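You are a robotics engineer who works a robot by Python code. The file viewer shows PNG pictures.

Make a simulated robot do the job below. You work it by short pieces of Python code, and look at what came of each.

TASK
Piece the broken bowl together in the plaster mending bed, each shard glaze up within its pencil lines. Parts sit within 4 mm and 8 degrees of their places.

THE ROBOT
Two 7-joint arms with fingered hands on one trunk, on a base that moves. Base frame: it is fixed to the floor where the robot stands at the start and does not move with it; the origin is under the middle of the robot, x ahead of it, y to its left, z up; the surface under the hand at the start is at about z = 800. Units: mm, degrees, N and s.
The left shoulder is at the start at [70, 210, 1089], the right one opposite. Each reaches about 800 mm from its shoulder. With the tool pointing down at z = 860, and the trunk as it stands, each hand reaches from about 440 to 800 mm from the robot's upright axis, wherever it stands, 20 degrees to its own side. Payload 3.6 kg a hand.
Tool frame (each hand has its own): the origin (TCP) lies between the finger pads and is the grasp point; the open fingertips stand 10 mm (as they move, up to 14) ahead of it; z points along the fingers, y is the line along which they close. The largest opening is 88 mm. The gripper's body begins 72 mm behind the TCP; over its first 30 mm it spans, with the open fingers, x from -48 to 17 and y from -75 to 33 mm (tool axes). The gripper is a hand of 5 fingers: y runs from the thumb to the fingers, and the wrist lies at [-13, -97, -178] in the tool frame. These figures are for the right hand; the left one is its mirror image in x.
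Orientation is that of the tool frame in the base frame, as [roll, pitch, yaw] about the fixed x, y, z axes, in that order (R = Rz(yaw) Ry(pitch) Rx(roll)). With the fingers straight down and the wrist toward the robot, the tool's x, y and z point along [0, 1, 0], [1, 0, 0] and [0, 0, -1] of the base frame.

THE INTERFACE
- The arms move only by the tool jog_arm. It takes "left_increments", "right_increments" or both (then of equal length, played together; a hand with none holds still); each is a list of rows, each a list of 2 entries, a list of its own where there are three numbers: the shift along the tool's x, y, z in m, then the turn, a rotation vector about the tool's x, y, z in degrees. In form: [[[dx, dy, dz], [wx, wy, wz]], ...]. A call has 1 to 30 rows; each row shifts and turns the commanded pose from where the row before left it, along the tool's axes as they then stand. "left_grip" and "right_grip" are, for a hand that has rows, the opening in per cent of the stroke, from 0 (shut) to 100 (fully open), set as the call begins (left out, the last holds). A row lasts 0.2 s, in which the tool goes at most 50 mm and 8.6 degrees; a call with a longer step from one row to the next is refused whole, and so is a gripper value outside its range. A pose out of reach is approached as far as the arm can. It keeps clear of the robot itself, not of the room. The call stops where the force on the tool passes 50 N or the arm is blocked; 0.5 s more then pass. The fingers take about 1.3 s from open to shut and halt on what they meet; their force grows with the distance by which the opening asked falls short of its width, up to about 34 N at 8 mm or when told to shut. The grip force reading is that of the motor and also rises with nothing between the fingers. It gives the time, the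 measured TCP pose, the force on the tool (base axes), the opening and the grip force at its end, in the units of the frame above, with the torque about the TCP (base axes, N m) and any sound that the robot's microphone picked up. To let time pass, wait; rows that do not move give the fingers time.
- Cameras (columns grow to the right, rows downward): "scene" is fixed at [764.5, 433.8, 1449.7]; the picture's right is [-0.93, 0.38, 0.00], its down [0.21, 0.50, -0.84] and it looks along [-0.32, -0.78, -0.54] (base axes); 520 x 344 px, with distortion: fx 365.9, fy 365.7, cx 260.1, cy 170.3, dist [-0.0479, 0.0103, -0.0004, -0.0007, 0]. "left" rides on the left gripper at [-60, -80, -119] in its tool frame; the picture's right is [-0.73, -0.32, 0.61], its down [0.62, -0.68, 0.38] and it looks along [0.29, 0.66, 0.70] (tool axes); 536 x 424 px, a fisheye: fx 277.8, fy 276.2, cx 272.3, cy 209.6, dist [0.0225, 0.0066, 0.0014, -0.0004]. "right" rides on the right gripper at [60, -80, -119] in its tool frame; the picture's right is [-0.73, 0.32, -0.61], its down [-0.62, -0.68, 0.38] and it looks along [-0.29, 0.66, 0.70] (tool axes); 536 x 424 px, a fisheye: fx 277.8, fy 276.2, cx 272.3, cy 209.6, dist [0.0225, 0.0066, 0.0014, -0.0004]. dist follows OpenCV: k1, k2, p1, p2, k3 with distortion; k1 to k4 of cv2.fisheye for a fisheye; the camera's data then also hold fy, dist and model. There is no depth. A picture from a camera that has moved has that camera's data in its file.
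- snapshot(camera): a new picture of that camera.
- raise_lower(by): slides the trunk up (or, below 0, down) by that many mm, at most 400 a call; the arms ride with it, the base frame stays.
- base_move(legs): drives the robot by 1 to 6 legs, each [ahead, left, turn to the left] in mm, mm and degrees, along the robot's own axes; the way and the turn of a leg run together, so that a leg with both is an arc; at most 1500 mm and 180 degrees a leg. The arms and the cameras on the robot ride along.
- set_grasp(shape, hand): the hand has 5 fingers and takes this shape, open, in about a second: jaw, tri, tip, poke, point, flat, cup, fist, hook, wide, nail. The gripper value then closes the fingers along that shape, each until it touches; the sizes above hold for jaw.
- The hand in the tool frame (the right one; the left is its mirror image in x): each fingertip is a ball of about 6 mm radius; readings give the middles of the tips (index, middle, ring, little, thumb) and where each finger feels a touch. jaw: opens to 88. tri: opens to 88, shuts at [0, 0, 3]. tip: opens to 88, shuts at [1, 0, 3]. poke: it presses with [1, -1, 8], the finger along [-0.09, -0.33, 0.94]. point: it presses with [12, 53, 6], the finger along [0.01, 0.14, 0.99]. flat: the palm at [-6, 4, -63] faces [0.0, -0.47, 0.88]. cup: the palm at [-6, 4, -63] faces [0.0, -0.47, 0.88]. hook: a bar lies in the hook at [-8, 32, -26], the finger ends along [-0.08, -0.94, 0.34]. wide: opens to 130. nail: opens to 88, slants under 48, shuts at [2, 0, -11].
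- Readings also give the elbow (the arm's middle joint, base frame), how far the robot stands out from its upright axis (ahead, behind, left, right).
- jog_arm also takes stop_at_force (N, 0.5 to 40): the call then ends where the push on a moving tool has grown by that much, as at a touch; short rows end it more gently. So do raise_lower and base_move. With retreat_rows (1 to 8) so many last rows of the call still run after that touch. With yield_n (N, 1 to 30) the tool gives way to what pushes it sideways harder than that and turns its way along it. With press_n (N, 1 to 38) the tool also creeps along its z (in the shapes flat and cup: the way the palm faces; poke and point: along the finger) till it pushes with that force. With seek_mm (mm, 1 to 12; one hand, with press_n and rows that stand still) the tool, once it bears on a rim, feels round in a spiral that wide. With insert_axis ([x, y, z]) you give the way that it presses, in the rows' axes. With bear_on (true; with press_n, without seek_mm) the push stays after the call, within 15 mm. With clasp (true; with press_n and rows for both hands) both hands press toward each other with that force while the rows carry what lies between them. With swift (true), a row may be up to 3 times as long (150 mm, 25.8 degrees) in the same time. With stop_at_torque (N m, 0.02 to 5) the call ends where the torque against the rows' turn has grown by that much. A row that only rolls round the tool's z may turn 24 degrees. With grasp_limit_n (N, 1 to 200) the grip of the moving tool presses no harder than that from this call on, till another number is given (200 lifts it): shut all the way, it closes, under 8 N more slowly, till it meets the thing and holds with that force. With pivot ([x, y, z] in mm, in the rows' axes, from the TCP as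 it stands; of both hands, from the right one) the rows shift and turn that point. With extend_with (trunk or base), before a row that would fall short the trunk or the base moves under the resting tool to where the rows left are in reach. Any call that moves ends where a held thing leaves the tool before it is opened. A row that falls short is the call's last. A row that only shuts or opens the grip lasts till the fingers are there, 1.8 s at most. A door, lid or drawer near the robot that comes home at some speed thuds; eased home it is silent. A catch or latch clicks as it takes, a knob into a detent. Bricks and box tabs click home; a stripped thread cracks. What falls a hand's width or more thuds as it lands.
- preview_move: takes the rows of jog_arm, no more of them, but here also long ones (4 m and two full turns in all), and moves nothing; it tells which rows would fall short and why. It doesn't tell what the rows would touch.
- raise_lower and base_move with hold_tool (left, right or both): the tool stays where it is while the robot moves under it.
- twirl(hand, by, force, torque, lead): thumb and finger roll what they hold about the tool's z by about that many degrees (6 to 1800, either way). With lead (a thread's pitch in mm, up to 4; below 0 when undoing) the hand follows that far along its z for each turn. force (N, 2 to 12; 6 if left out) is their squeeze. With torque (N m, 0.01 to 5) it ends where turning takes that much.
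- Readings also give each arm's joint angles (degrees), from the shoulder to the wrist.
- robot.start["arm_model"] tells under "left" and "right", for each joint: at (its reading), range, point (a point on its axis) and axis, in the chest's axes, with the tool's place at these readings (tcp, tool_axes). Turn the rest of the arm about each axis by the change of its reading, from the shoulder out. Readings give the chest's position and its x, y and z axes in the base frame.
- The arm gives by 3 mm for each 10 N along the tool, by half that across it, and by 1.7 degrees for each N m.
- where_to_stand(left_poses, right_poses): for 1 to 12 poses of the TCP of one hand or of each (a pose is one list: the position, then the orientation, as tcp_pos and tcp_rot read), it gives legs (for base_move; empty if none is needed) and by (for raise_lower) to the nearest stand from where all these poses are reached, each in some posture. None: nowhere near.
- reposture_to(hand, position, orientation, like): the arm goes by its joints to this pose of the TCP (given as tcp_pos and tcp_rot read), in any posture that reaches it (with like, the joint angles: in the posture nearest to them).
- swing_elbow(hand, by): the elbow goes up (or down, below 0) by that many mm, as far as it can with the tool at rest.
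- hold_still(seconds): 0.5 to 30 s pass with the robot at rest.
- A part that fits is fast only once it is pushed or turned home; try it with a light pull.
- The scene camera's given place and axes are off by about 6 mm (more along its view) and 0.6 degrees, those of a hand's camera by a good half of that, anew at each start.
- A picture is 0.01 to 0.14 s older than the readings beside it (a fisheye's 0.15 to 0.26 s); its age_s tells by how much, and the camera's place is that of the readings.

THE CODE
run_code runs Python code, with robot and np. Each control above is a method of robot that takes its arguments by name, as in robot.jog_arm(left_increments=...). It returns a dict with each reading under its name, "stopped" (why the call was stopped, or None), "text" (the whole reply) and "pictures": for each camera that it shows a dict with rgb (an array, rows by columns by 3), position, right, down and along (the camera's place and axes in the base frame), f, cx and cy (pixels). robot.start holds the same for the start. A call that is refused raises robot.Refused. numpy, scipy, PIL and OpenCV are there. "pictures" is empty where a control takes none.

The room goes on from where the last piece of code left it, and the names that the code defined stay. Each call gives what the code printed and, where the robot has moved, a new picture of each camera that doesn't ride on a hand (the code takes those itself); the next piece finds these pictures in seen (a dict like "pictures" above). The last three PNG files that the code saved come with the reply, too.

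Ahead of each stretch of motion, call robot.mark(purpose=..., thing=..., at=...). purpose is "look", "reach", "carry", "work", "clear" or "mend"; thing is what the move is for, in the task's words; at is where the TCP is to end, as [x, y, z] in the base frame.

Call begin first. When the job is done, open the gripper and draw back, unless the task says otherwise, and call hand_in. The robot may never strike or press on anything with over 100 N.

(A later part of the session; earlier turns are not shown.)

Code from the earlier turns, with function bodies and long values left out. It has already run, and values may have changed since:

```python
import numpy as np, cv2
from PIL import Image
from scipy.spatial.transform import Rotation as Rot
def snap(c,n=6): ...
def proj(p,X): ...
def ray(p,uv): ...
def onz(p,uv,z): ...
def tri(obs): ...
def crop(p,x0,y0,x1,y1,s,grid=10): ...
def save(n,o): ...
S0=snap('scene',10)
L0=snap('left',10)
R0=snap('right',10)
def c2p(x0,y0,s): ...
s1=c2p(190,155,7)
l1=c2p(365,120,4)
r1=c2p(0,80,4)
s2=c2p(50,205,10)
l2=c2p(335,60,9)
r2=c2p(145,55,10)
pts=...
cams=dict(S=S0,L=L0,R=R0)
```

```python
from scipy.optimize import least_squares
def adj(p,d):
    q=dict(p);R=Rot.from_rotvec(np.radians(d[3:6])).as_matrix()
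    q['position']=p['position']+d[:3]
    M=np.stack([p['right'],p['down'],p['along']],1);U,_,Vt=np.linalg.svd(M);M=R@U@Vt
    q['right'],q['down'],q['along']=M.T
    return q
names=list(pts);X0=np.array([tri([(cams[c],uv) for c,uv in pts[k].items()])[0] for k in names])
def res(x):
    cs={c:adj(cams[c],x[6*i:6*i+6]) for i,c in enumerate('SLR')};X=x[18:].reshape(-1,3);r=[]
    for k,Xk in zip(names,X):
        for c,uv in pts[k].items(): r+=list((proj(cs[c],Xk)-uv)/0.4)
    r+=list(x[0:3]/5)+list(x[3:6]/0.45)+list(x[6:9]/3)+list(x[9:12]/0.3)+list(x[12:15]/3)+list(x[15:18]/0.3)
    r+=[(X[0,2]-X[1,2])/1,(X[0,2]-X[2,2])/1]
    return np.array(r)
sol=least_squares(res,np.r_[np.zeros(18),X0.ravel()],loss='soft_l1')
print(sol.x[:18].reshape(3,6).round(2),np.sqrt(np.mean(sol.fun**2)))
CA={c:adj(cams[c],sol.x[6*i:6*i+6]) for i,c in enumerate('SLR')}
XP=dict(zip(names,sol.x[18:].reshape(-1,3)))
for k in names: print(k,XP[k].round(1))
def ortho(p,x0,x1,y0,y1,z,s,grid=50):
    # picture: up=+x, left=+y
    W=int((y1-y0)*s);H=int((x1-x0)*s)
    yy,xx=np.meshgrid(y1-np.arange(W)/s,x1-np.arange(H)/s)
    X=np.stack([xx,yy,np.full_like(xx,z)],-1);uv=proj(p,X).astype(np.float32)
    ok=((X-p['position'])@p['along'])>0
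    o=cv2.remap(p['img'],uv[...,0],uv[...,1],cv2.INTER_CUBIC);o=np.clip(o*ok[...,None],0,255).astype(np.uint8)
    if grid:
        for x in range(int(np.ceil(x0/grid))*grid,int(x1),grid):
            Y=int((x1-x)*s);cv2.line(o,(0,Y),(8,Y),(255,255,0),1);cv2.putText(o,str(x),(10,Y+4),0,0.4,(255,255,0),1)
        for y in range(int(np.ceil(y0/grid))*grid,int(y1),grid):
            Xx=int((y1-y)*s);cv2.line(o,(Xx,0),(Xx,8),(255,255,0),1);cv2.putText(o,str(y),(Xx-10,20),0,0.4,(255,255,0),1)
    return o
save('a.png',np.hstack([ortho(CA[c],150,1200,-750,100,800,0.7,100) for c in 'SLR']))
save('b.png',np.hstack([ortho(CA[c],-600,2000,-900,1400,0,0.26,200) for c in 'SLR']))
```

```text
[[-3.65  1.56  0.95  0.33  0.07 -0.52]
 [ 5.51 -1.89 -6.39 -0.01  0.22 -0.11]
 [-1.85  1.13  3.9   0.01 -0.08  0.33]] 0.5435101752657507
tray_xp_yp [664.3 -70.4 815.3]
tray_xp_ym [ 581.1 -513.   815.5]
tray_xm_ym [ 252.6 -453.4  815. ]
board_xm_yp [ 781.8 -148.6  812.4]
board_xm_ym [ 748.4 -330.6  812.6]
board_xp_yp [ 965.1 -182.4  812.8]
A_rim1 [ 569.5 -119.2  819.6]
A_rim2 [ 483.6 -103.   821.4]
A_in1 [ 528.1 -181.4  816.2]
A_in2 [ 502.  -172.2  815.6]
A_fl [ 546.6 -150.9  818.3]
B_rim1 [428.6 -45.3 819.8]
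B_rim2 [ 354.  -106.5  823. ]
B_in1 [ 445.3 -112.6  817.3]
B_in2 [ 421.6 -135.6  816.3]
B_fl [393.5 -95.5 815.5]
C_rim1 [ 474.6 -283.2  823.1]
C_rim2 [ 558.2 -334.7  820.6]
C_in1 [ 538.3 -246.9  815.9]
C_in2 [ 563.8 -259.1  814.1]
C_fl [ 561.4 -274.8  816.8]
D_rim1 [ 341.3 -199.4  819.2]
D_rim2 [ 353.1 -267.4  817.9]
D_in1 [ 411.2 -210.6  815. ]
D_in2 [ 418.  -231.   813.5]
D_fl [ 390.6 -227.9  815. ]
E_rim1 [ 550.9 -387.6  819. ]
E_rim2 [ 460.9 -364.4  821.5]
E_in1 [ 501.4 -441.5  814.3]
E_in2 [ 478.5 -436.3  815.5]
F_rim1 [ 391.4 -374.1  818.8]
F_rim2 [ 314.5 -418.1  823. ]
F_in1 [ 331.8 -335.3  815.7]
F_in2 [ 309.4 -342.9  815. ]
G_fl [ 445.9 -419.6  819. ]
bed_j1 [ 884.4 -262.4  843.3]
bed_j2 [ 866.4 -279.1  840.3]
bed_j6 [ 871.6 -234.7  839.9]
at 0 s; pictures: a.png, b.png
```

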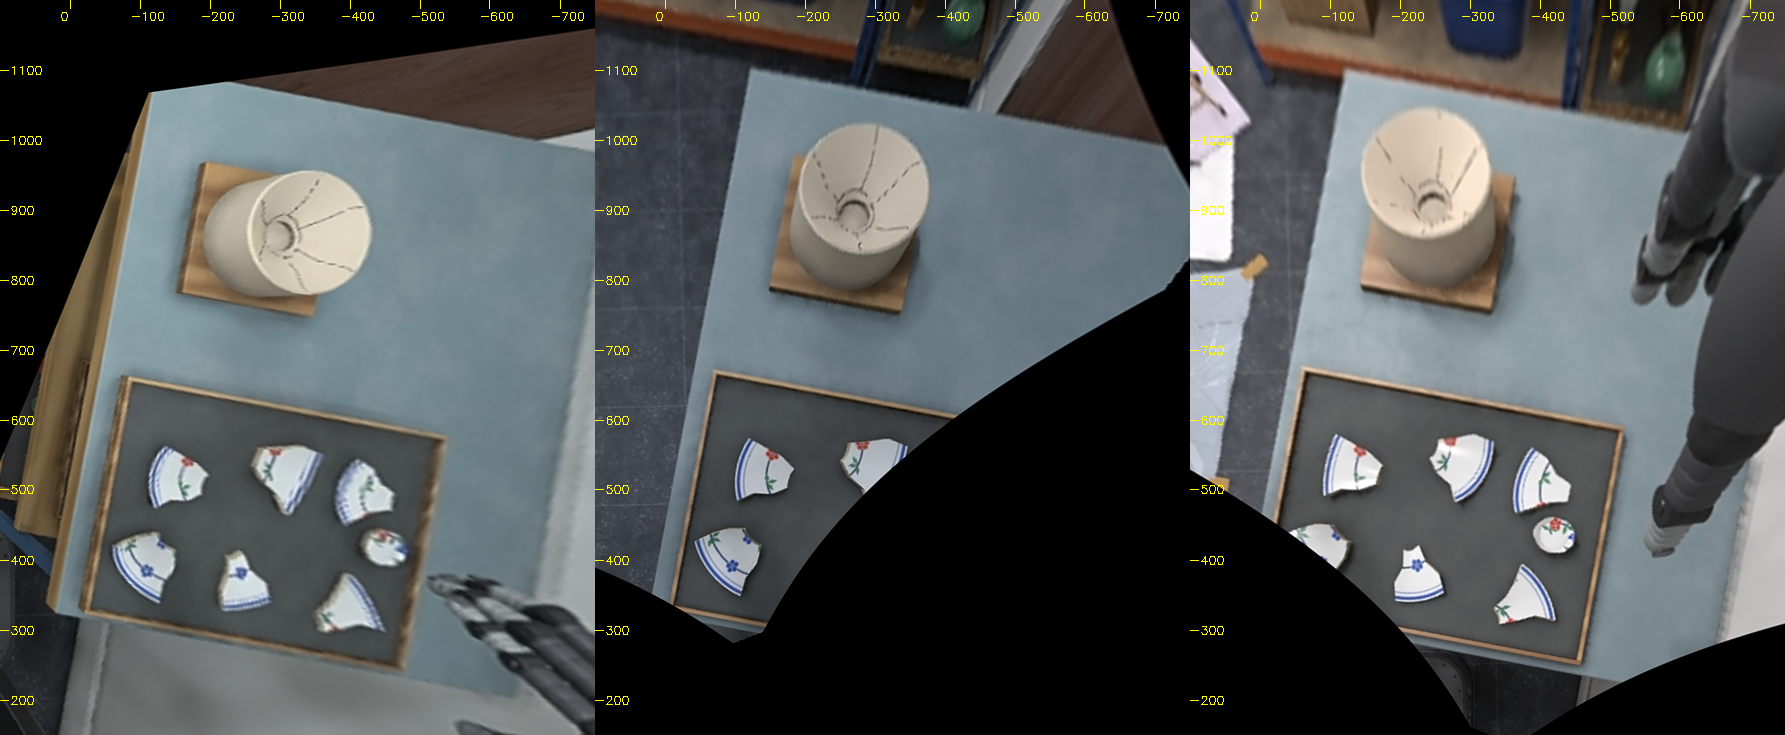

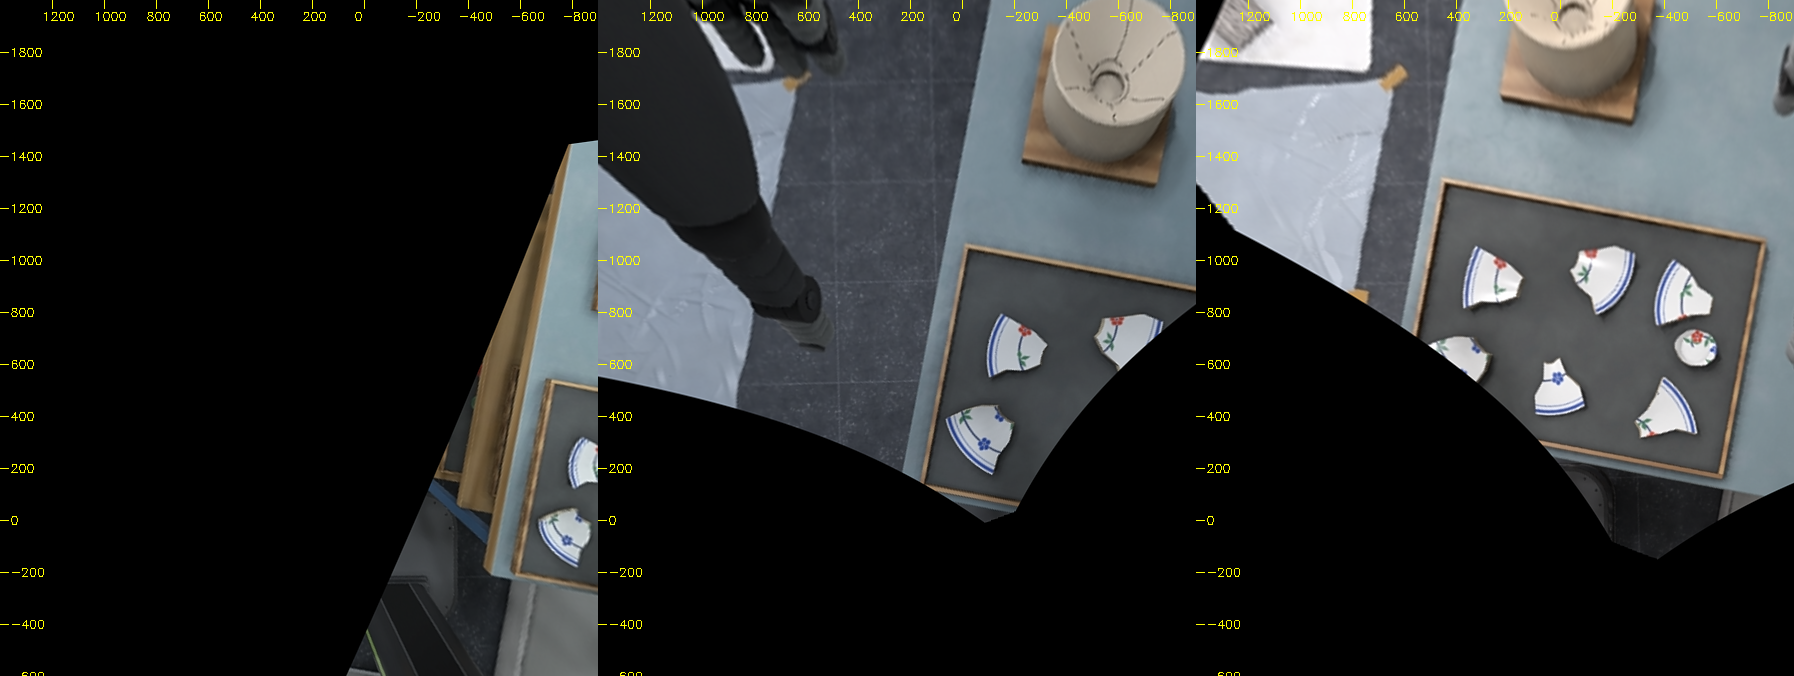

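```python
rim={'S':[s2(*a) for a in [(145,430),(200,305),(300,210),(450,138),(620,109),(760,130),(850,195),(880,280),(840,380),(720,488),(560,570),(390,598),(230,562),(160,495)]],
'L':[l2(*a) for a in [(90,410),(130,285),(265,148),(400,90),(530,73),(660,110),(740,200),(755,270),(700,410),(560,530),(340,596),(200,570),(115,495)]],
'R':[r2(*a) for a in [(395,235),(440,148),(550,115),(700,148),(850,243),(945,360),(972,470),(935,570),(830,602),(680,573),(530,488),(425,360)]]}
def rr(x):
    r=[]
    for c in rim:
        X=onz(CA[c],np.array(rim[c]),x[2]); r+=list(np.hypot(X[:,0]-x[0],X[:,1]-x[1])-x[3])
    return np.array(r)
s=least_squares(rr,[857,-256,875,80]);print(s.x,s.fun.round(1))
BC=s.x.copy()
def coneview(p,cx,cy,prof,s=6,R=85):
    n=int(2*R*s);yy,xx=np.meshgrid(R-np.arange(n)/s,R-np.arange(n)/s)
    r=np.hypot(xx,yy);X=np.stack([xx+cx,yy+cy,prof(r)],-1);uv=proj(p,X).astype(np.float32)
    return np.clip(cv2.remap(p['img'],uv[...,0],uv[...,1],cv2.INTER_CUBIC),0,255).astype(np.uint8)
prof=lambda r:np.interp(r,[0,25,BC[3]-2,100],[835,840.5,BC[2],BC[2]])
vs=[coneview(CA[c],BC[0],BC[1],prof,3.5) for c in 'SLR']
save('a.png',np.hstack(vs))
g=[cv2.cvtColor(v,cv2.COLOR_RGB2GRAY).astype(np.float32) for v in vs]
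g=[np.clip(200+(a/cv2.medianBlur(a.astype(np.uint8),25)-1)*900,0,255) for a in g]
save('b.png',cv2.resize(np.stack(g,-1).astype(np.uint8),None,fx=1.6,fy=1.6))
```

```text
[ 856.00250411 -256.05301272  871.03435217   78.89108875] [ 0.4 -0.6  0.4  0.3 -0.2 -0.4 -0.8  0.2 -1.  -3.1 -1.2 -0.5 -0.2  0.2
  0.9  0.6  1.4  0.5  0.7 -0.4 -1.  -0.5 -1.2 -1.2  0.1  0.1  0.1  0.8
  1.1  0.9 -0.2 -0.9 -1.  -2.2  0.7  1.   1.8  3.   1.5]
at 0 s; pictures: a.png, b.png
```

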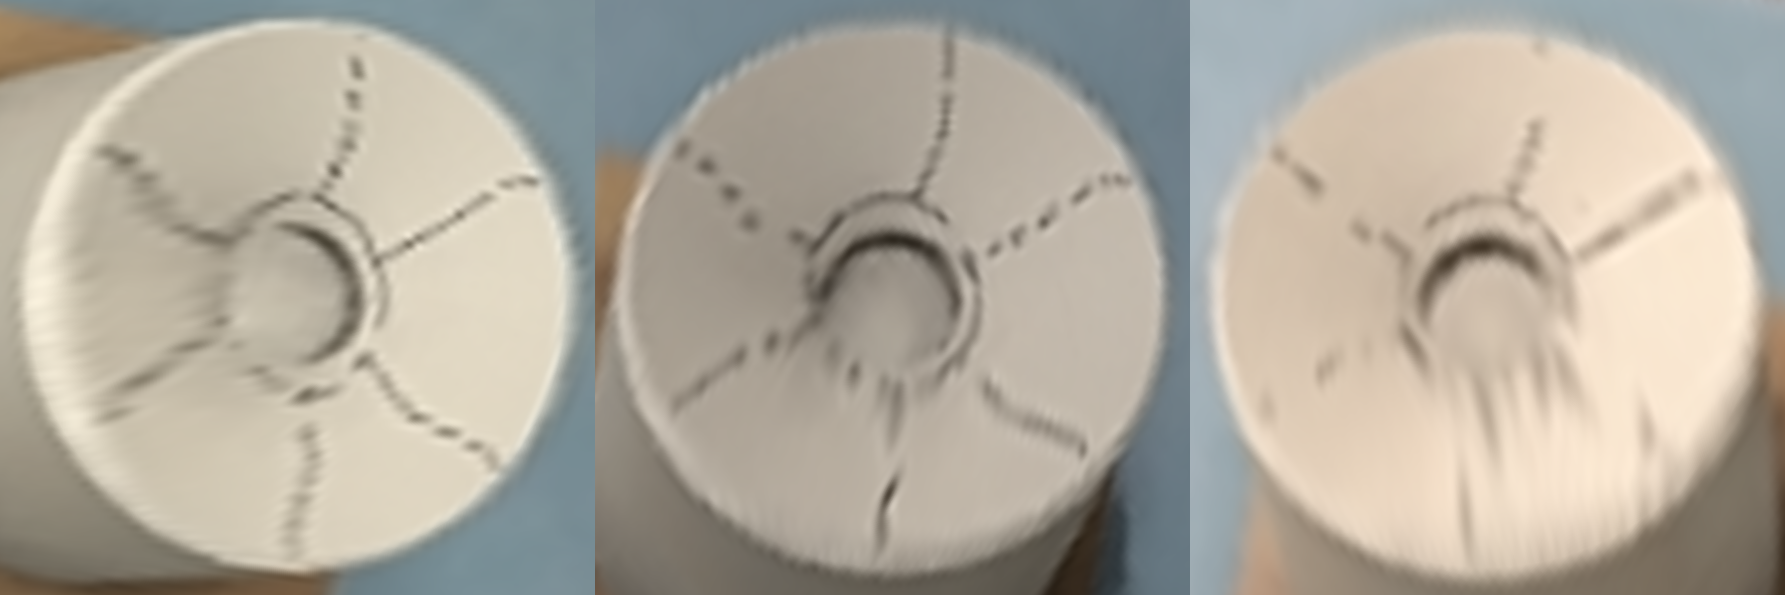

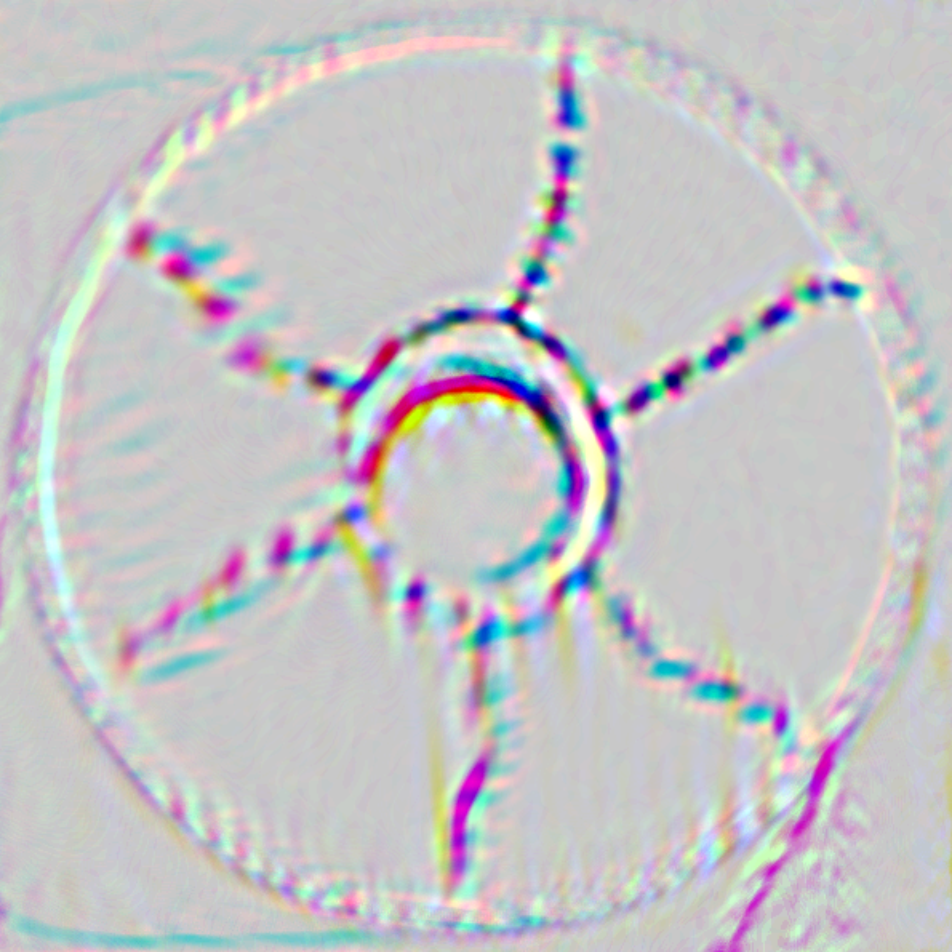

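```python
AM=robot.start['arm_model']
def rodr(a,t):
    K=np.array([[0,-a[2],a[1]],[a[2],0,-a[0]],[-a[1],a[0],0]]);return np.eye(3)+np.sin(t)*K+(1-np.cos(t))*K@K
ARM={}
for h in AM:
    m=AM[h];ax=np.array(m['axis']);ax/=np.linalg.norm(ax,axis=1)[:,None]
    U,_,Vt=np.linalg.svd(np.array(m['tool_axes']).T)
    ARM[h]=dict(q0=np.array(m['at']),rng=np.array(m['range']),pt=np.array(m['point']),ax=ax,tcp=np.array(m['tcp']),R=U@Vt)
def fk(h,q):
    a=ARM[h];R=np.eye(3);t=np.zeros(3);P=[];A=[]
    for i in range(7):
        P.append(R@a['pt'][i]+t);A.append(R@a['ax'][i])
        Ri=rodr(a['ax'][i],np.radians(q[i]-a['q0'][i]));t=R@(a['pt'][i]-Ri@a['pt'][i])+t;R=R@Ri
    return R@a['tcp']+t,R@a['R'],np.array(P),np.array(A)
def ik(h,p,R,q,it=60,null=0.15):
    a=ARM[h];q=np.array(q,float);lo,hi=a['rng'].T;mid=(lo+hi)/2;hw=(hi-lo)/2
    for k in range(it):
        pp,RR,P,A=fk(h,q);e=np.r_[p-pp,200*Rot.from_matrix(R@RR.T).as_rotvec()]
        J=np.vstack([np.cross(A,pp-P).T,200*A.T])
        Ji=J.T@np.linalg.inv(J@J.T+30*np.eye(6));dq=Ji@e
        if k<it-6:
            g=-((q-mid)/hw)**5*null*4; dq=dq+(np.eye(7)-np.linalg.pinv(J)@J)@g
        m=np.abs(dq).max()
        if m>0.35:dq*=0.35/m
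        q=np.clip(q+np.degrees(dq),lo,hi)
    pp,RR,P,A=fk(h,q);err=np.linalg.norm(np.r_[p-pp,200*Rot.from_matrix(R@RR.T).as_rotvec()])
    return q,err,np.minimum(q-lo,hi-q).min(),P
def Rz(d): return Rot.from_euler('z',d,degrees=True).as_matrix()
def Rx(d): return Rot.from_euler('x',d,degrees=True).as_matrix()
def Ry(d): return Rot.from_euler('y',d,degrees=True).as_matrix()
def toolR(az,el):
    # tool y at azimuth az, raised by el; z downwards
    y=np.array([np.cos(np.radians(az))*np.cos(np.radians(el)),np.sin(np.radians(az))*np.cos(np.radians(el)),np.sin(np.radians(el))])
    x=np.array([-np.sin(np.radians(az)),np.cos(np.radians(az)),0]);return np.stack([x,y,np.cross(x,y)],1)
print(toolR(0,0))
pickaz=dict(A=80,B=131,C=-122,D=-169,E=76,F=-60);plaz=dict(B=21.5,F=-38,C=-97,D=-156,E=147,A=87)
pickp={k:np.mean([XP[k+'_'+n] for n in('rim1','rim2','in1','in2')],0) for k in pickaz}
def poses(k,var):
    f=0 if var=='in' else 180;sg=1 if var=='in' else -1
    pp=np.array([BC[0]+57*np.cos(np.radians(plaz[k])),BC[1]+57*np.sin(np.radians(plaz[k])),866])
    return [(pickp[k],toolR(pickaz[k]+f,0)),(pp,toolR(plaz[k]+f,28*sg))]
def evalstand(x,y,hd,z,verbose=False):
    Rb=Rz(hd);c=np.array([x,y,z]);out={}
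    for k in 'ABCDEF':
        for h in('left','right'):
            for var in('in','out'):
                ms=[];q=np.array([50,50,-30,80,60,-40,20.]) 
                for p,R in poses(k,var):
                    best=-99
                    for q0 in ([40,40,-30,70,60,-40,20.],[60,30,30,70,-60,40,-20.] ):
                        q,e,m,P=ik(h,Rb.T@(p-c),Rb.T@R,ARM[h]['q0']*0.5+0.5*np.array(q0),it=30)
                        best=max(best,m if e<2 else -e/10)
                        if best>15:break
                    ms.append(best)
                out[k,h[0],var]=np.round(ms)
    return out
import time;t=time.time()
for st in [(620,300,-100,1200)]:
    o=evalstand(*st)
    for k in 'ABCDEF': print(k,{(h,v):list(o[k,h,v]) for h in 'lr' for v in('in','out')})
print(time.time()-t)
```

```text
[[-0.  1.  0.]
 [ 1.  0.  0.]
 [ 0.  0. -1.]]
A {('l', 'in'): [np.float64(-3.0), np.float64(-24.0)], ('l', 'out'): [np.float64(4.0), np.float64(14.0)], ('r', 'in'): [np.float64(-41.0), np.float64(-27.0)], ('r', 'out'): [np.float64(1.0), np.float64(-34.0)]}
B {('l', 'in'): [np.float64(20.0), np.float64(-6.0)], ('l', 'out'): [np.float64(-5.0), np.float64(15.0)], ('r', 'in'): [np.float64(-28.0), np.float64(-19.0)], ('r', 'out'): [np.float64(29.0), np.float64(-41.0)]}
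C {('l', 'in'): [np.float64(28.0), np.float64(40.0)], ('l', 'out'): [np.float64(-10.0), np.float64(7.0)], ('r', 'in'): [np.float64(6.0), np.float64(-30.0)], ('r', 'out'): [np.float64(-7.0), np.float64(-39.0)]}
D {('l', 'in'): [np.float64(17.0), np.float64(25.0)], ('l', 'out'): [np.float64(-16.0), np.float64(7.0)], ('r', 'in'): [np.float64(-2.0), np.float64(-38.0)], ('r', 'out'): [np.float64(5.0), np.float64(-24.0)]}
E {('l', 'in'): [np.float64(-25.0), np.float64(-9.0)], ('l', 'out'): [np.float64(-3.0), np.float64(9.0)], ('r', 'in'): [np.float64(-24.0), np.float64(-46.0)], ('r', 'out'): [np.float64(-3.0), np.float64(-15.0)]}
F {('l', 'in'): [np.float64(-18.0), np.float64(15.0)], ('l', 'out'): [np.float64(-19.0), np.float64(11.0)], ('r', 'in'): [np.float64(-1.0), np.float64(-99.0)], ('r', 'out'): [np.float64(-15.0), np.float64(-32.0)]}
2.0536086559295654
at 0 s; pictures: none, as the robot has not moved
```

```python
def rotv(a,t,v):
    t=np.asarray(t)[...,None];return v*np.cos(t)+np.cross(a,v)*np.sin(t)+a*(v@a)[...,None]*(1-np.cos(t))
def sp1(a,u,v):
    u=u-(u@a)[...,None]*a;v=v-(v@a)[...,None]*a
    return np.arctan2(np.cross(u,v)@a,(u*v).sum(-1))
def sp2(a1,a2,u,v,sg):
    c=a1@a2;al=(c*(u@a2)-v@a1)/(c*c-1);be=(c*(v@a1)-u@a2)/(c*c-1);n=np.cross(a1,a2)
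    g2=((u*u).sum(-1)-al**2-be**2-2*al*be*c)/(n@n)
    z=al[...,None]*a1+be[...,None]*a2+sg*np.sqrt(np.maximum(g2,0))[...,None]*n
    return sp1(a1,z,v),sp1(a2,u,z),g2>=0
for h in ARM:
    a=ARM[h];a['S']=a['pt'][1];a['W']=a['pt'][5]
    a['q4s']=np.linspace(2,144,143);Wq=rotv(a['ax'][3],np.radians(a['q4s']-a['q0'][3]),np.tile(a['W']-a['pt'][3],(143,1)))+a['pt'][3]
    a['d4']=np.linalg.norm(Wq-a['S'],axis=1);a['wt']=a['R'].T@(a['W']-a['tcp'])
print(ARM['left']['d4'][::10].round(),ARM['left']['wt'])
def ikall(h,p,R,q3=np.arange(-144,145,6.)):
    a=ARM[h];ax=a['ax'];W=p+R@a['wt'];d=np.linalg.norm(W-a['S']);i0=a['d4'].argmax()
    if d>a['d4'].max() or d<a['d4'][-1]: return np.zeros((0,7)),np.zeros((0,3))
    q4=np.interp(-d,-a['d4'][i0:],a['q4s'][i0:]);t4=np.radians(q4-a['q0'][3]);n=len(q3)
    u=rotv(ax[3],t4,a['W']-a['pt'][3])+a['pt'][3]-a['S'];t3=np.radians(q3-a['q0'][2])
    u=rotv(ax[2],t3,np.tile(u,(n,1)));v=np.tile(W-a['S'],(n,1));Rd=R@a['R'].T;Q=[];E=[]
    for s1_ in(1,-1):
        t1,t2,ok=sp2(ax[0],ax[1],u,v,s1_)
        def inv(w): return rotv(ax[3],-t4*np.ones(n),rotv(ax[2],-t3,rotv(ax[1],-t2,rotv(ax[0],-t1,np.tile(w,(n,1))))))
        v7=inv(Rd@ax[6]);w=np.cross(ax[6],[0,1.,0]);vw=inv(Rd@w)
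        el=rotv(ax[0],t1,rotv(ax[1],t2,rotv(ax[2],t3,np.tile(a['pt'][3]-a['S'],(n,1)))))+a['S']
        for s2_ in(1,-1):
            t5,t6,ok2=sp2(ax[4],ax[5],np.tile(ax[6],(n,1)),v7,s2_)
            t7=sp1(ax[6],np.tile(w,(n,1)),rotv(ax[5],-t6,rotv(ax[4],-t5,vw)))
            q=np.degrees(np.stack([t1,t2,t3,t4*np.ones(n),t5,t6,t7],1))+a['q0'];q=(q+180)%360-180
            Q.append(q[ok&ok2]);E.append(el[ok&ok2])
    return np.vstack(Q),np.vstack(E)
def margin(h,Q):
    lo,hi=ARM[h]['rng'].T;m=np.minimum(Q-lo,hi-Q);m[:,3]=np.minimum(Q[:,3]-22,hi[3]-Q[:,3]);return m.min(1)
def best(h,p,R,st):
    Rb=Rz(st[2]);c=np.array([st[0],st[1],st[3]]);Q,E=ikall(h,Rb.T@(p-c),Rb.T@R)
    if len(Q)==0:return -99,None
    m=margin(h,Q);sg=1 if h=='left' else -1
    m=np.where((E[:,1]*sg>150)|(E[:,0]>260),m,-50);m=np.where(E[:,2]+st[3]>950,m,-50)
    return m.max(),Q[m.argmax()]
# table frame: u along the long edge, v out from it
T0=np.array([335,28.]);tu=np.array([np.cos(np.radians(-10.6)),np.sin(np.radians(-10.6))]);tv=np.array([-tu[1],tu[0]])
t=time.time();RES=[]
for u in range(-50,700,75):
  for v,hd in((270,-100.6),(310,-80),(310,-120),(320,-60),(320,-140)):
    x,y=T0+u*tu+v*tv;row={}
    for k in 'ABCDEF':
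        bb=(-99,)
        for h in('left','right'):
            for var in('in','out'):
                ms=[max((best(h,p,R,(x,y,hd,z))[0],z) for z in(1100,1200,1300)) for p,R in poses(k,var)]
                row[k,h,var]=ms
                mm=min(ms[0][0],ms[1][0])
                if mm>bb[0]:bb=(round(mm),h[0]+var)
        row[k]=bb
    RES.append(((u,v,hd),row));print(u,v,hd,[row[k] for k in 'ABCDEF'])
print(time.time()-t)
```

```text
[599. 601. 598. 591. 579. 563. 543. 518. 490. 457. 422. 383. 341. 297.
 250.] [  12.53861971  -96.8702258  -177.80830231]
-50 270 -100.6 [(27, 'lout'), (30, 'lin'), (54, 'lin'), (2, 'lout'), (33, 'lout'), (21, 'lin')]
-50 310 -80 [(3, 'lout'), (-99,), (25, 'lin'), (-99,), (-99,), (-99,)]
-50 310 -120 [(32, 'lout'), (34, 'lin'), (39, 'lin'), (6, 'lout'), (40, 'lout'), (20, 'lin')]
-50 320 -60 [(-99,), (-99,), (-99,), (-99,), (-99,), (-99,)]
-50 320 -140 [(23, 'lout'), (33, 'lin'), (21, 'lin'), (16, 'lout'), (37, 'lout'), (28, 'lin')]
25 270 -100.6 [(22, 'lout'), (21, 'lin'), (55, 'lin'), (10, 'lin'), (32, 'lout'), (15, 'lin')]
25 310 -80 [(24, 'lout'), (-99,), (41, 'lin'), (-99,), (-99,), (-99,)]
25 310 -120 [(25, 'lout'), (36, 'lin'), (48, 'lin'), (3, 'lout'), (41, 'lout'), (17, 'lin')]
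25 320 -60 [(-99,), (-99,), (-99,), (-99,), (-99,), (-99,)]
25 320 -140 [(25, 'lout'), (39, 'lin'), (32, 'lin'), (13, 'lout'), (39, 'lout'), (25, 'lin')]
100 270 -100.6 [(20, 'lout'), (18, 'lin'), (48, 'lin'), (27, 'lin'), (28, 'lout'), (5, 'lin')]
100 310 -80 [(27, 'lout'), (0, 'lin'), (35, 'lin'), (13, 'lin'), (-99,), (-99,)]
100 310 -120 [(21, 'lout'), (27, 'lin'), (48, 'lin'), (21, 'lin'), (38, 'lout'), (16, 'lin')]
100 320 -60 [(8, 'lout'), (-99,), (-6, 'lin'), (-99,), (-99,), (30, 'rin')]
100 320 -140 [(24, 'lout'), (39, 'lin'), (40, 'lin'), (10, 'lout'), (44, 'lout'), (22, 'lin')]
175 270 -100.6 [(16, 'lout'), (9, 'lin'), (43, 'lin'), (39, 'lin'), (26, 'lout'), (-99,)]
175 310 -80 [(22, 'lout'), (-5, 'lin'), (26, 'lin'), (-1, 'lin'), (-99,), (13, 'rin')]
175 310 -120 [(19, 'lout'), (22, 'lin'), (42, 'lin'), (36, 'lin'), (31, 'lout'), (6, 'lin')]
175 320 -60 [(16, 'rout'), (12, 'rin'), (9, 'rin'), (11, 'rout'), (25, 'rout'), (46, 'rin')]
175 320 -140 [(21, 'lout'), (37, 'lin'), (33, 'lin'), (17, 'lin'), (43, 'lout'), (14, 'lin')]
250 270 -100.6 [(15, 'lout'), (3, 'lin'), (39, 'lin'), (26, 'lin'), (22, 'lout'), (1, 'rin')]
250 310 -80 [(13, 'lout'), (4, 'rin'), (15, 'lin'), (-2, 'rout'), (17, 'rout'), (31, 'rin')]
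250 310 -120 [(14, 'lout'), (15, 'lin'), (39, 'lin'), (46, 'lin'), (27, 'lout'), (-99,)]
250 320 -60 [(21, 'rout'), (14, 'rin'), (16, 'rin'), (23, 'rout'), (31, 'rout'), (49, 'rin')]
250 320 -140 [(14, 'lout'), (27, 'lin'), (30, 'lin'), (27, 'lin'), (34, 'lout'), (8, 'lin')]
325 270 -100.6 [(10, 'lout'), (0, 'rin'), (30, 'lin'), (11, 'lin'), (13, 'lout'), (18, 'rin')]
325 310 -80 [(21, 'rout'), (9, 'rin'), (12, 'rin'), (20, 'rout'), (28, 'rout'), (41, 'rin')]
325 310 -120 [(11, 'lout'), (9, 'lin'), (38, 'lin'), (39, 'lin'), (22, 'lout'), (-99,)]
325 320 -60 [(24, 'rout'), (20, 'rout'), (19, 'rin'), (24, 'rout'), (31, 'rout'), (46, 'rin')]
325 320 -140 [(11, 'lout'), (21, 'lin'), (29, 'lin'), (38, 'lin'), (29, 'lout'), (-99,)]
400 270 -100.6 [(12, 'rout'), (8, 'rin'), (20, 'lin'), (10, 'rout'), (19, 'rout'), (27, 'rin')]
400 310 -80 [(24, 'rout'), (19, 'rout'), (21, 'rin'), (11, 'rout'), (30, 'rout'), (34, 'rin')]
400 310 -120 [(15, 'lout'), (3, 'lin'), (36, 'lin'), (23, 'lin'), (17, 'lout'), (-99,)]
400 320 -60 [(24, 'rout'), (29, 'rin'), (24, 'rin'), (13, 'rout'), (32, 'rout'), (38, 'rin')]
400 320 -140 [(9, 'lout'), (15, 'lin'), (32, 'lin'), (41, 'lin'), (23, 'lout'), (-99,)]
475 270 -100.6 [(23, 'rout'), (11, 'rout'), (21, 'rin'), (-2, 'rout'), (27, 'rout'), (1, 'rin')]
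475 310 -80 [(24, 'rout'), (21, 'rout'), (26, 'rin'), (-1, 'rout'), (30, 'rout'), (11, 'rin')]
475 310 -120 [(10, 'lout'), (-13, 'rout'), (28, 'lin'), (-50, 'rin'), (-99,), (-99,)]
475 320 -60 [(23, 'rout'), (34, 'rin'), (28, 'rin'), (-3, 'rout'), (33, 'rout'), (11, 'rin')]
475 320 -140 [(13, 'lout'), (10, 'lin'), (32, 'lin'), (37, 'lin'), (21, 'lout'), (-99,)]
550 270 -100.6 [(23, 'rout'), (20, 'rout'), (28, 'rin'), (-6, 'rin'), (28, 'rout'), (-99,)]
550 310 -80 [(24, 'rout'), (27, 'rin'), (32, 'rin'), (-14, 'rin'), (32, 'rout'), (-99,)]
550 310 -120 [(14, 'rout'), (2, 'rout'), (20, 'rin'), (-15, 'rin'), (-99,), (-99,)]
550 320 -60 [(25, 'rout'), (31, 'rin'), (34, 'rin'), (-8, 'rin'), (34, 'rout'), (-99,)]
550 320 -140 [(15, 'lout'), (-99,), (27, 'lin'), (-99,), (-99,), (-99,)]
625 270 -100.6 [(24, 'rout'), (21, 'rin'), (36, 'rin'), (-8, 'rin'), (30, 'rout'), (-99,)]
625 310 -80 [(26, 'rout'), (23, 'rin'), (37, 'rin'), (-3, 'rin'), (33, 'rout'), (-99,)]
625 310 -120 [(23, 'rout'), (11, 'rout'), (27, 'rin'), (-6, 'rin'), (-99,), (-99,)]
625 320 -60 [(24, 'rout'), (24, 'rin'), (32, 'rin'), (2, 'rin'), (32, 'rout'), (-99,)]
625 320 -140 [(10, 'lout'), (-99,), (25, 'lin'), (-99,), (-99,), (-99,)]
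15.926183462142944
at 0 s; pictures: none, as the robot has not moved
```

```python
out=[]
for u in (275,300,325,350,375):
  for v,hd in((310,-70),(320,-60),(325,-50),(325,-40)):
    x,y=T0+u*tu+v*tv
    for z in (1130,1180,1230,1280):
        row=[]
        for k in 'ABCDEF':
            row.append(max((round(min(best('right',p,R,(x,y,hd,z))[0] for p,R in poses(k,var))),var) for var in('in','out')))
        out.append((min(r[0] for r in row),u,v,hd,z,round(x),round(y),row))
out.sort(reverse=True)
for o in out[:14]:print(o)
o=out[0];st=(o[5],o[6],o[3],o[4])
for k in 'ABCDEF':
    for var in('in','out'):
        print(k,var,[(round(m),None if q is None else q.round()) for m,q in[best('right',p,R,st) for p,R in poses(k,var)]])
```

```text
(19, 325, 325, -50, 1280, 714, 288, [(19, 'out'), (21, 'in'), (20, 'in'), (20, 'out'), (30, 'out'), (19, 'in')])
(18, 325, 320, -60, 1280, 713, 283, [(20, 'out'), (19, 'out'), (18, 'in'), (23, 'out'), (29, 'out'), (22, 'in')])
(18, 300, 325, -50, 1280, 690, 292, [(19, 'out'), (20, 'out'), (18, 'in'), (24, 'out'), (30, 'out'), (26, 'in')])
(17, 300, 325, -40, 1280, 690, 292, [(17, 'out'), (35, 'in'), (20, 'in'), (19, 'out'), (32, 'out'), (21, 'in')])
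(17, 275, 325, -40, 1280, 665, 297, [(17, 'out'), (31, 'in'), (18, 'in'), (23, 'out'), (31, 'out'), (28, 'in')])
(16, 350, 310, -70, 1280, 736, 268, [(21, 'out'), (18, 'out'), (18, 'in'), (21, 'out'), (29, 'out'), (16, 'in')])
(16, 325, 310, -70, 1280, 711, 273, [(20, 'out'), (17, 'out'), (16, 'in'), (24, 'out'), (29, 'out'), (22, 'in')])
(16, 300, 320, -60, 1280, 689, 287, [(20, 'out'), (18, 'out'), (16, 'in'), (26, 'out'), (29, 'out'), (27, 'in')])
(16, 275, 325, -50, 1280, 665, 297, [(19, 'out'), (19, 'out'), (16, 'in'), (28, 'out'), (30, 'out'), (31, 'in')])
(15, 275, 320, -60, 1280, 664, 292, [(20, 'out'), (17, 'out'), (15, 'in'), (27, 'out'), (29, 'out'), (31, 'in')])
(14, 350, 320, -60, 1280, 738, 278, [(20, 'out'), (20, 'out'), (20, 'in'), (19, 'out'), (30, 'out'), (14, 'in')])
(13, 300, 310, -70, 1280, 687, 278, [(19, 'out'), (15, 'out'), (13, 'in'), (27, 'out'), (28, 'out'), (26, 'in')])
(12, 325, 325, -40, 1280, 714, 288, [(16, 'out'), (38, 'in'), (22, 'in'), (15, 'out'), (32, 'out'), (12, 'in')])
(10, 325, 325, -40, 1230, 714, 288, [(10, 'out'), (29, 'in'), (11, 'out'), (15, 'out'), (27, 'out'), (28, 'in')])
A in [(23, array([  63.,   83., -120.,   93.,  120.,  -58., -143.])), (-99, None)]
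A out [(19, array([-44.,   3.,  30., 125.,   2., -54.,  35.])), (23, array([  83.,   43., -120.,   96.,   69.,  -58.,  107.]))]
B in [(21, array([ 61.,   0., 126., 106., -88., -53.,  75.])), (38, array([  60.,   47., -102.,   65.,   -2.,   43.,   59.]))]
B out [(33, array([   7.,   96., -108.,  106.,   97.,   48.,  -14.])), (20, array([  86.,   30., -126.,   80.,  -90.,   61.,  -19.]))]
C in [(20, array([  68.,   79., -126.,  105.,   23.,  -61.,  140.])), (21, array([  6.,  -1.,  -6.,  89., -58., -60.,  67.]))]
C out [(11, array([  69.,   65., -132.,   53.,  -24.,   70.,   28.])), (22, array([  82.,   35., -120.,   64.,  110.,  -59., -111.]))]
D in [(25, array([ 57.,   2., 120.,  99., -53., -35.,   4.])), (-3, array([ 78., -26., 144.,  56., 161., -68., 140.]))]
D out [(20, array([ -6.,  85., -66.,  56.,   0.,  61.,  32.])), (31, array([  79.,   48., -114.,   81.,   95.,  -50.,  -43.]))]
E in [(-99, None), (-99, None)]
E out [(49, array([ 47.,  77., -96.,  75.,  31., -32., 103.])), (30, array([  78.,   52., -114.,   95.,   72.,  -51.,   35.]))]
F in [(19, array([  41.,   77., -126.,   41., -129.,  -39., -113.])), (51, array([ 39.,  53., -78.,  93., -30., -29., 101.]))]
F out [(-99, None), (19, array([  84.,   27., -126.,   64.,  -72.,   62.,   20.]))]
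at 0 s; pictures: none, as the robot has not moved
```

```python
def leg(p0,p1):
    d=Rz(-p0[2])[:2,:2]@(np.array(p1[:2])-np.array(p0[:2]));th=np.radians(p1[2]-p0[2])
    if abs(th)<1e-6:return [float(d[0]),float(d[1]),0.]
    V=np.array([[np.sin(th),-(1-np.cos(th))],[1-np.cos(th),np.sin(th)]])/th;v=np.linalg.solve(V,d)
    return [float(v[0]),float(v[1]),float(np.degrees(th))]
legs=[leg((0,0,0),(90,340,0)),leg((90,340,0),(705,295,-55))];print(legs)
robot.mark(purpose='reach',thing='shards of the broken bowl and the mending bed',at=[579,-262,1144])
r=robot.base_move(legs=legs);print(r['text'])
L1=snap('left',8);R1=snap('right',8)
save('a.png',crop(L1,0,0,536,424,2,50));save('b.png',crop(R1,0,0,536,424,2,50))
```

```text
[[90.0, 340.0, 0.0], [588.6316672713943, 253.68857429637285, -55.0]]
time: 5.8
left_tcp_pos: [999.7, -170.2, 1146.5]
left_tcp_rot: [-179.9, -0.1, 35.4]
left_contact_force: [-0.1, 0.9, 0.0]
left_wrist_torque: [0.0, 0.01, 0.02]
left_gripper_width: 87.8
left_finger_force: 0.1
left_shape: jaw
left_fingertips: [[-5.0, 49.4, 2.1], [8.6, 49.7, 2.5], [22.3, 50.6, -0.5], [36.2, 47.5, -15.7], [-0.3, -50.2, 0.4]]
left_joint angles: [131.5, 10.7, -100.6, 83.5, 95.6, -80.9, 72.0]
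left_elbow: [1104.2, 172.5, 1289.8]
right_tcp_pos: [608.6, -278.3, 1145.6]
right_tcp_rot: [179.9, -0.1, 35.3]
right_contact_force: [-0.2, 0.2, 0.4]
right_wrist_torque: [-0.01, 0.04, -0.02]
right_gripper_width: 87.4
right_finger_force: 0.1
right_shape: jaw
right_fingertips: [[4.6, 48.5, 2.0], [-8.5, 50.3, 2.7], [-23.0, 49.9, -0.3], [-36.3, 48.4, -16.4], [0.1, -49.8, 1.1]]
right_joint angles: [34.8, 115.9, -6.2, 110.8, 112.0, -73.6, 16.7]
right_elbow: [344.8, -20.8, 1214.7]
trunk travel left (down, up): [-625.0, 315.0]
robot x, y, heading: [735.3, 278.2, -54.7]
stands out: [585.0, 267.0, 302.0, 562.0]
chest position: [730.4, 275.6, 1088.6]
chest axes: [[0.5779, -0.8161, -0.001], [0.8161, 0.5779, 0.0018], [-0.0009, -0.0019, 1.0]]
cut short: leg 2
at 6 s; pictures: scene, a.png, b.png
```

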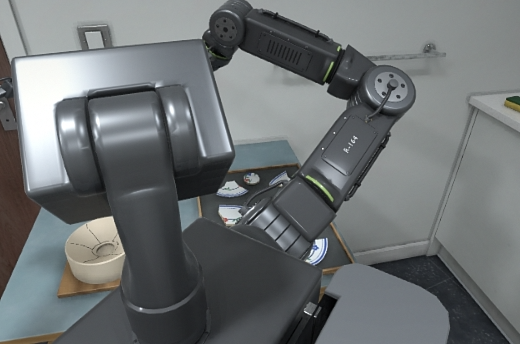

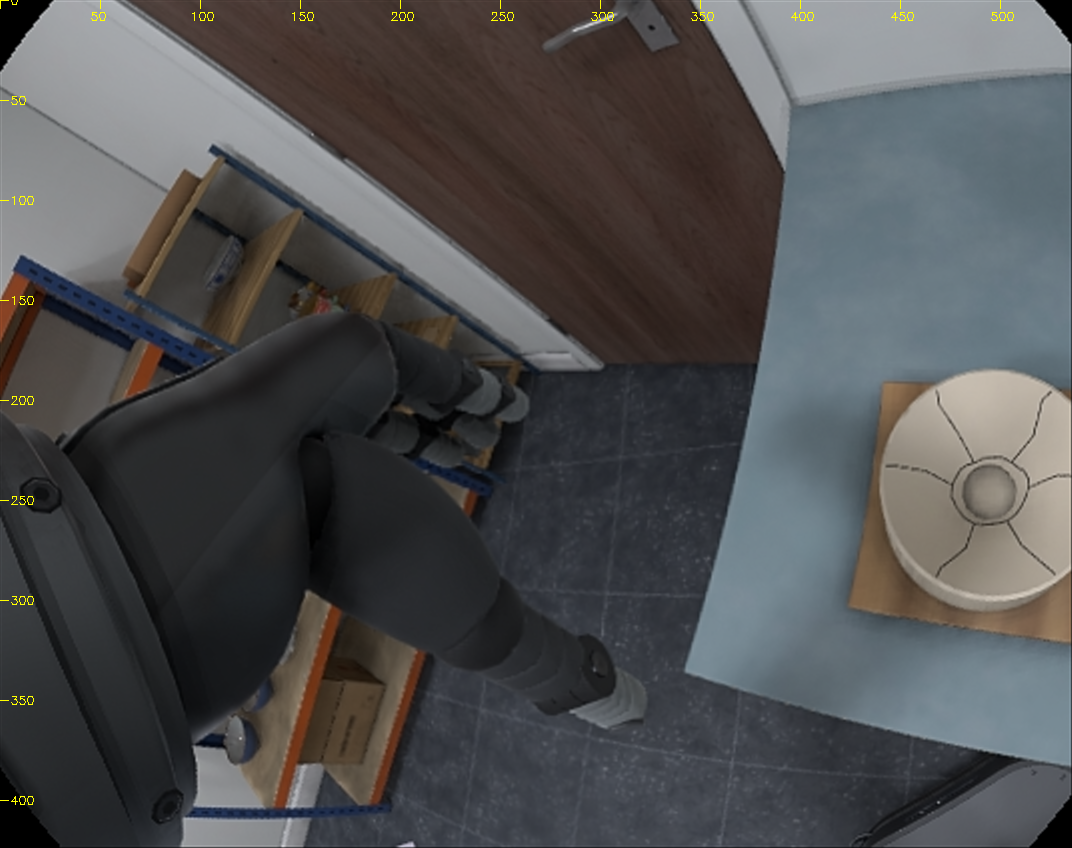

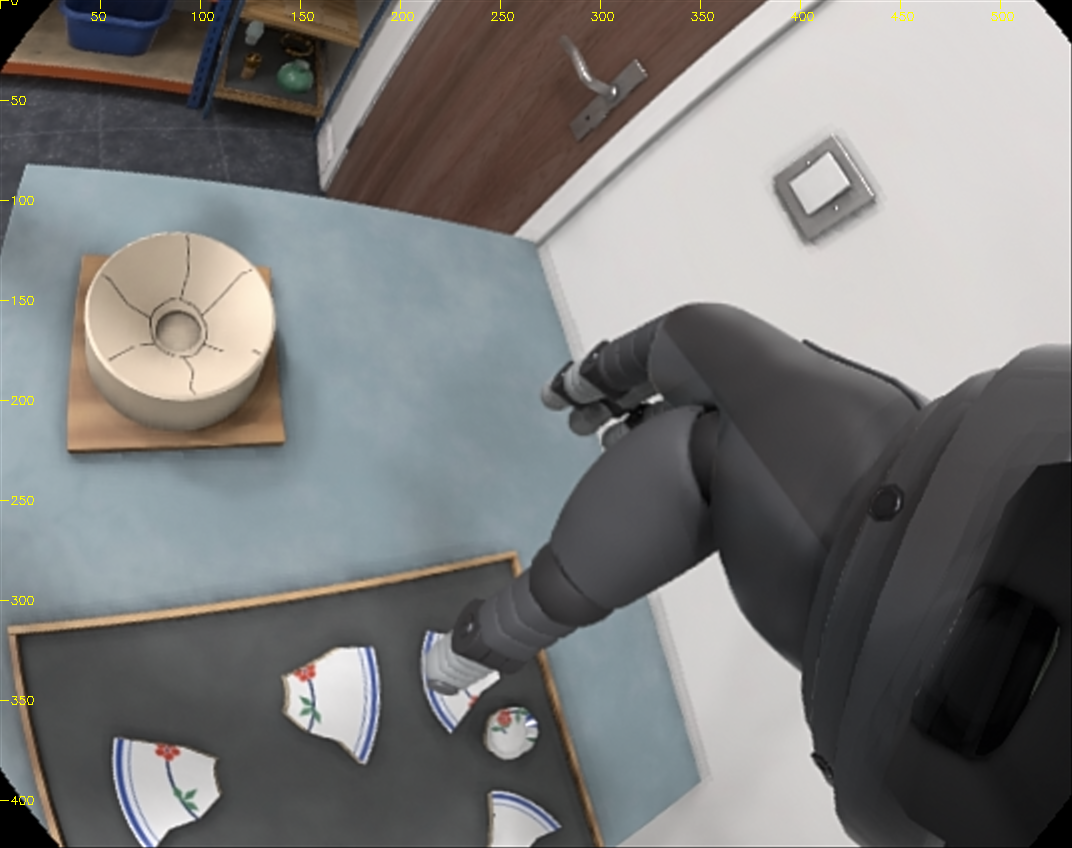

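```python
print({k:v for k,v in r.items() if k not in('pictures','text') and not k.startswith(('left','right'))})
S1=snap('scene',8)
save('a.png',np.hstack([crop(S0,40,150,270,310,4),crop(S1,40,150,270,310,4)]))
save('b.png',crop(L1,420,175,536,325,8));save('c.png',crop(R1,25,108,150,232,9))
for nm,p in(('L',L1),('R',R1)):
    print(nm,p['position'],{k:proj(p,XP[k]).round(1) for k in('board_xm_yp','board_xm_ym','board_xp_yp','tray_xp_yp','tray_xp_ym')})
```

```text
{'stopped': None, 'time': 5.8, 'trunk travel left (down, up)': [-625.0, 315.0], 'robot x, y, heading': [735.3, 278.2, -54.7], 'stands out': [585.0, 267.0, 302.0, 562.0], 'chest position': [730.4, 275.6, 1088.6], 'chest axes': [[0.5779, -0.8161, -0.001], [0.8161, 0.5779, 0.0018], [-0.0009, -0.0019, 1.0]], 'cut short': 'leg 2'}
L [ 904.5 -140.4 1264. ] {'board_xm_yp': array([546.1, 319.8]), 'board_xm_ym': array([551.6, 196.3]), 'board_xp_yp': array([426.6, 301.5]), 'tray_xp_yp': array([619.8, 369.2]), 'tray_xp_ym': array([598.1,  93.9])}
R [ 611.7 -178.6 1263.7] {'board_xm_yp': array([ 30.8, 226.5]), 'board_xm_ym': array([140.3, 221.3]), 'board_xp_yp': array([ 38.2, 127.3]), 'tray_xp_yp': array([  1. , 316.7]), 'tray_xp_ym': array([256.8, 276.5])}
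at 6 s; pictures: a.png, b.png, c.png
```

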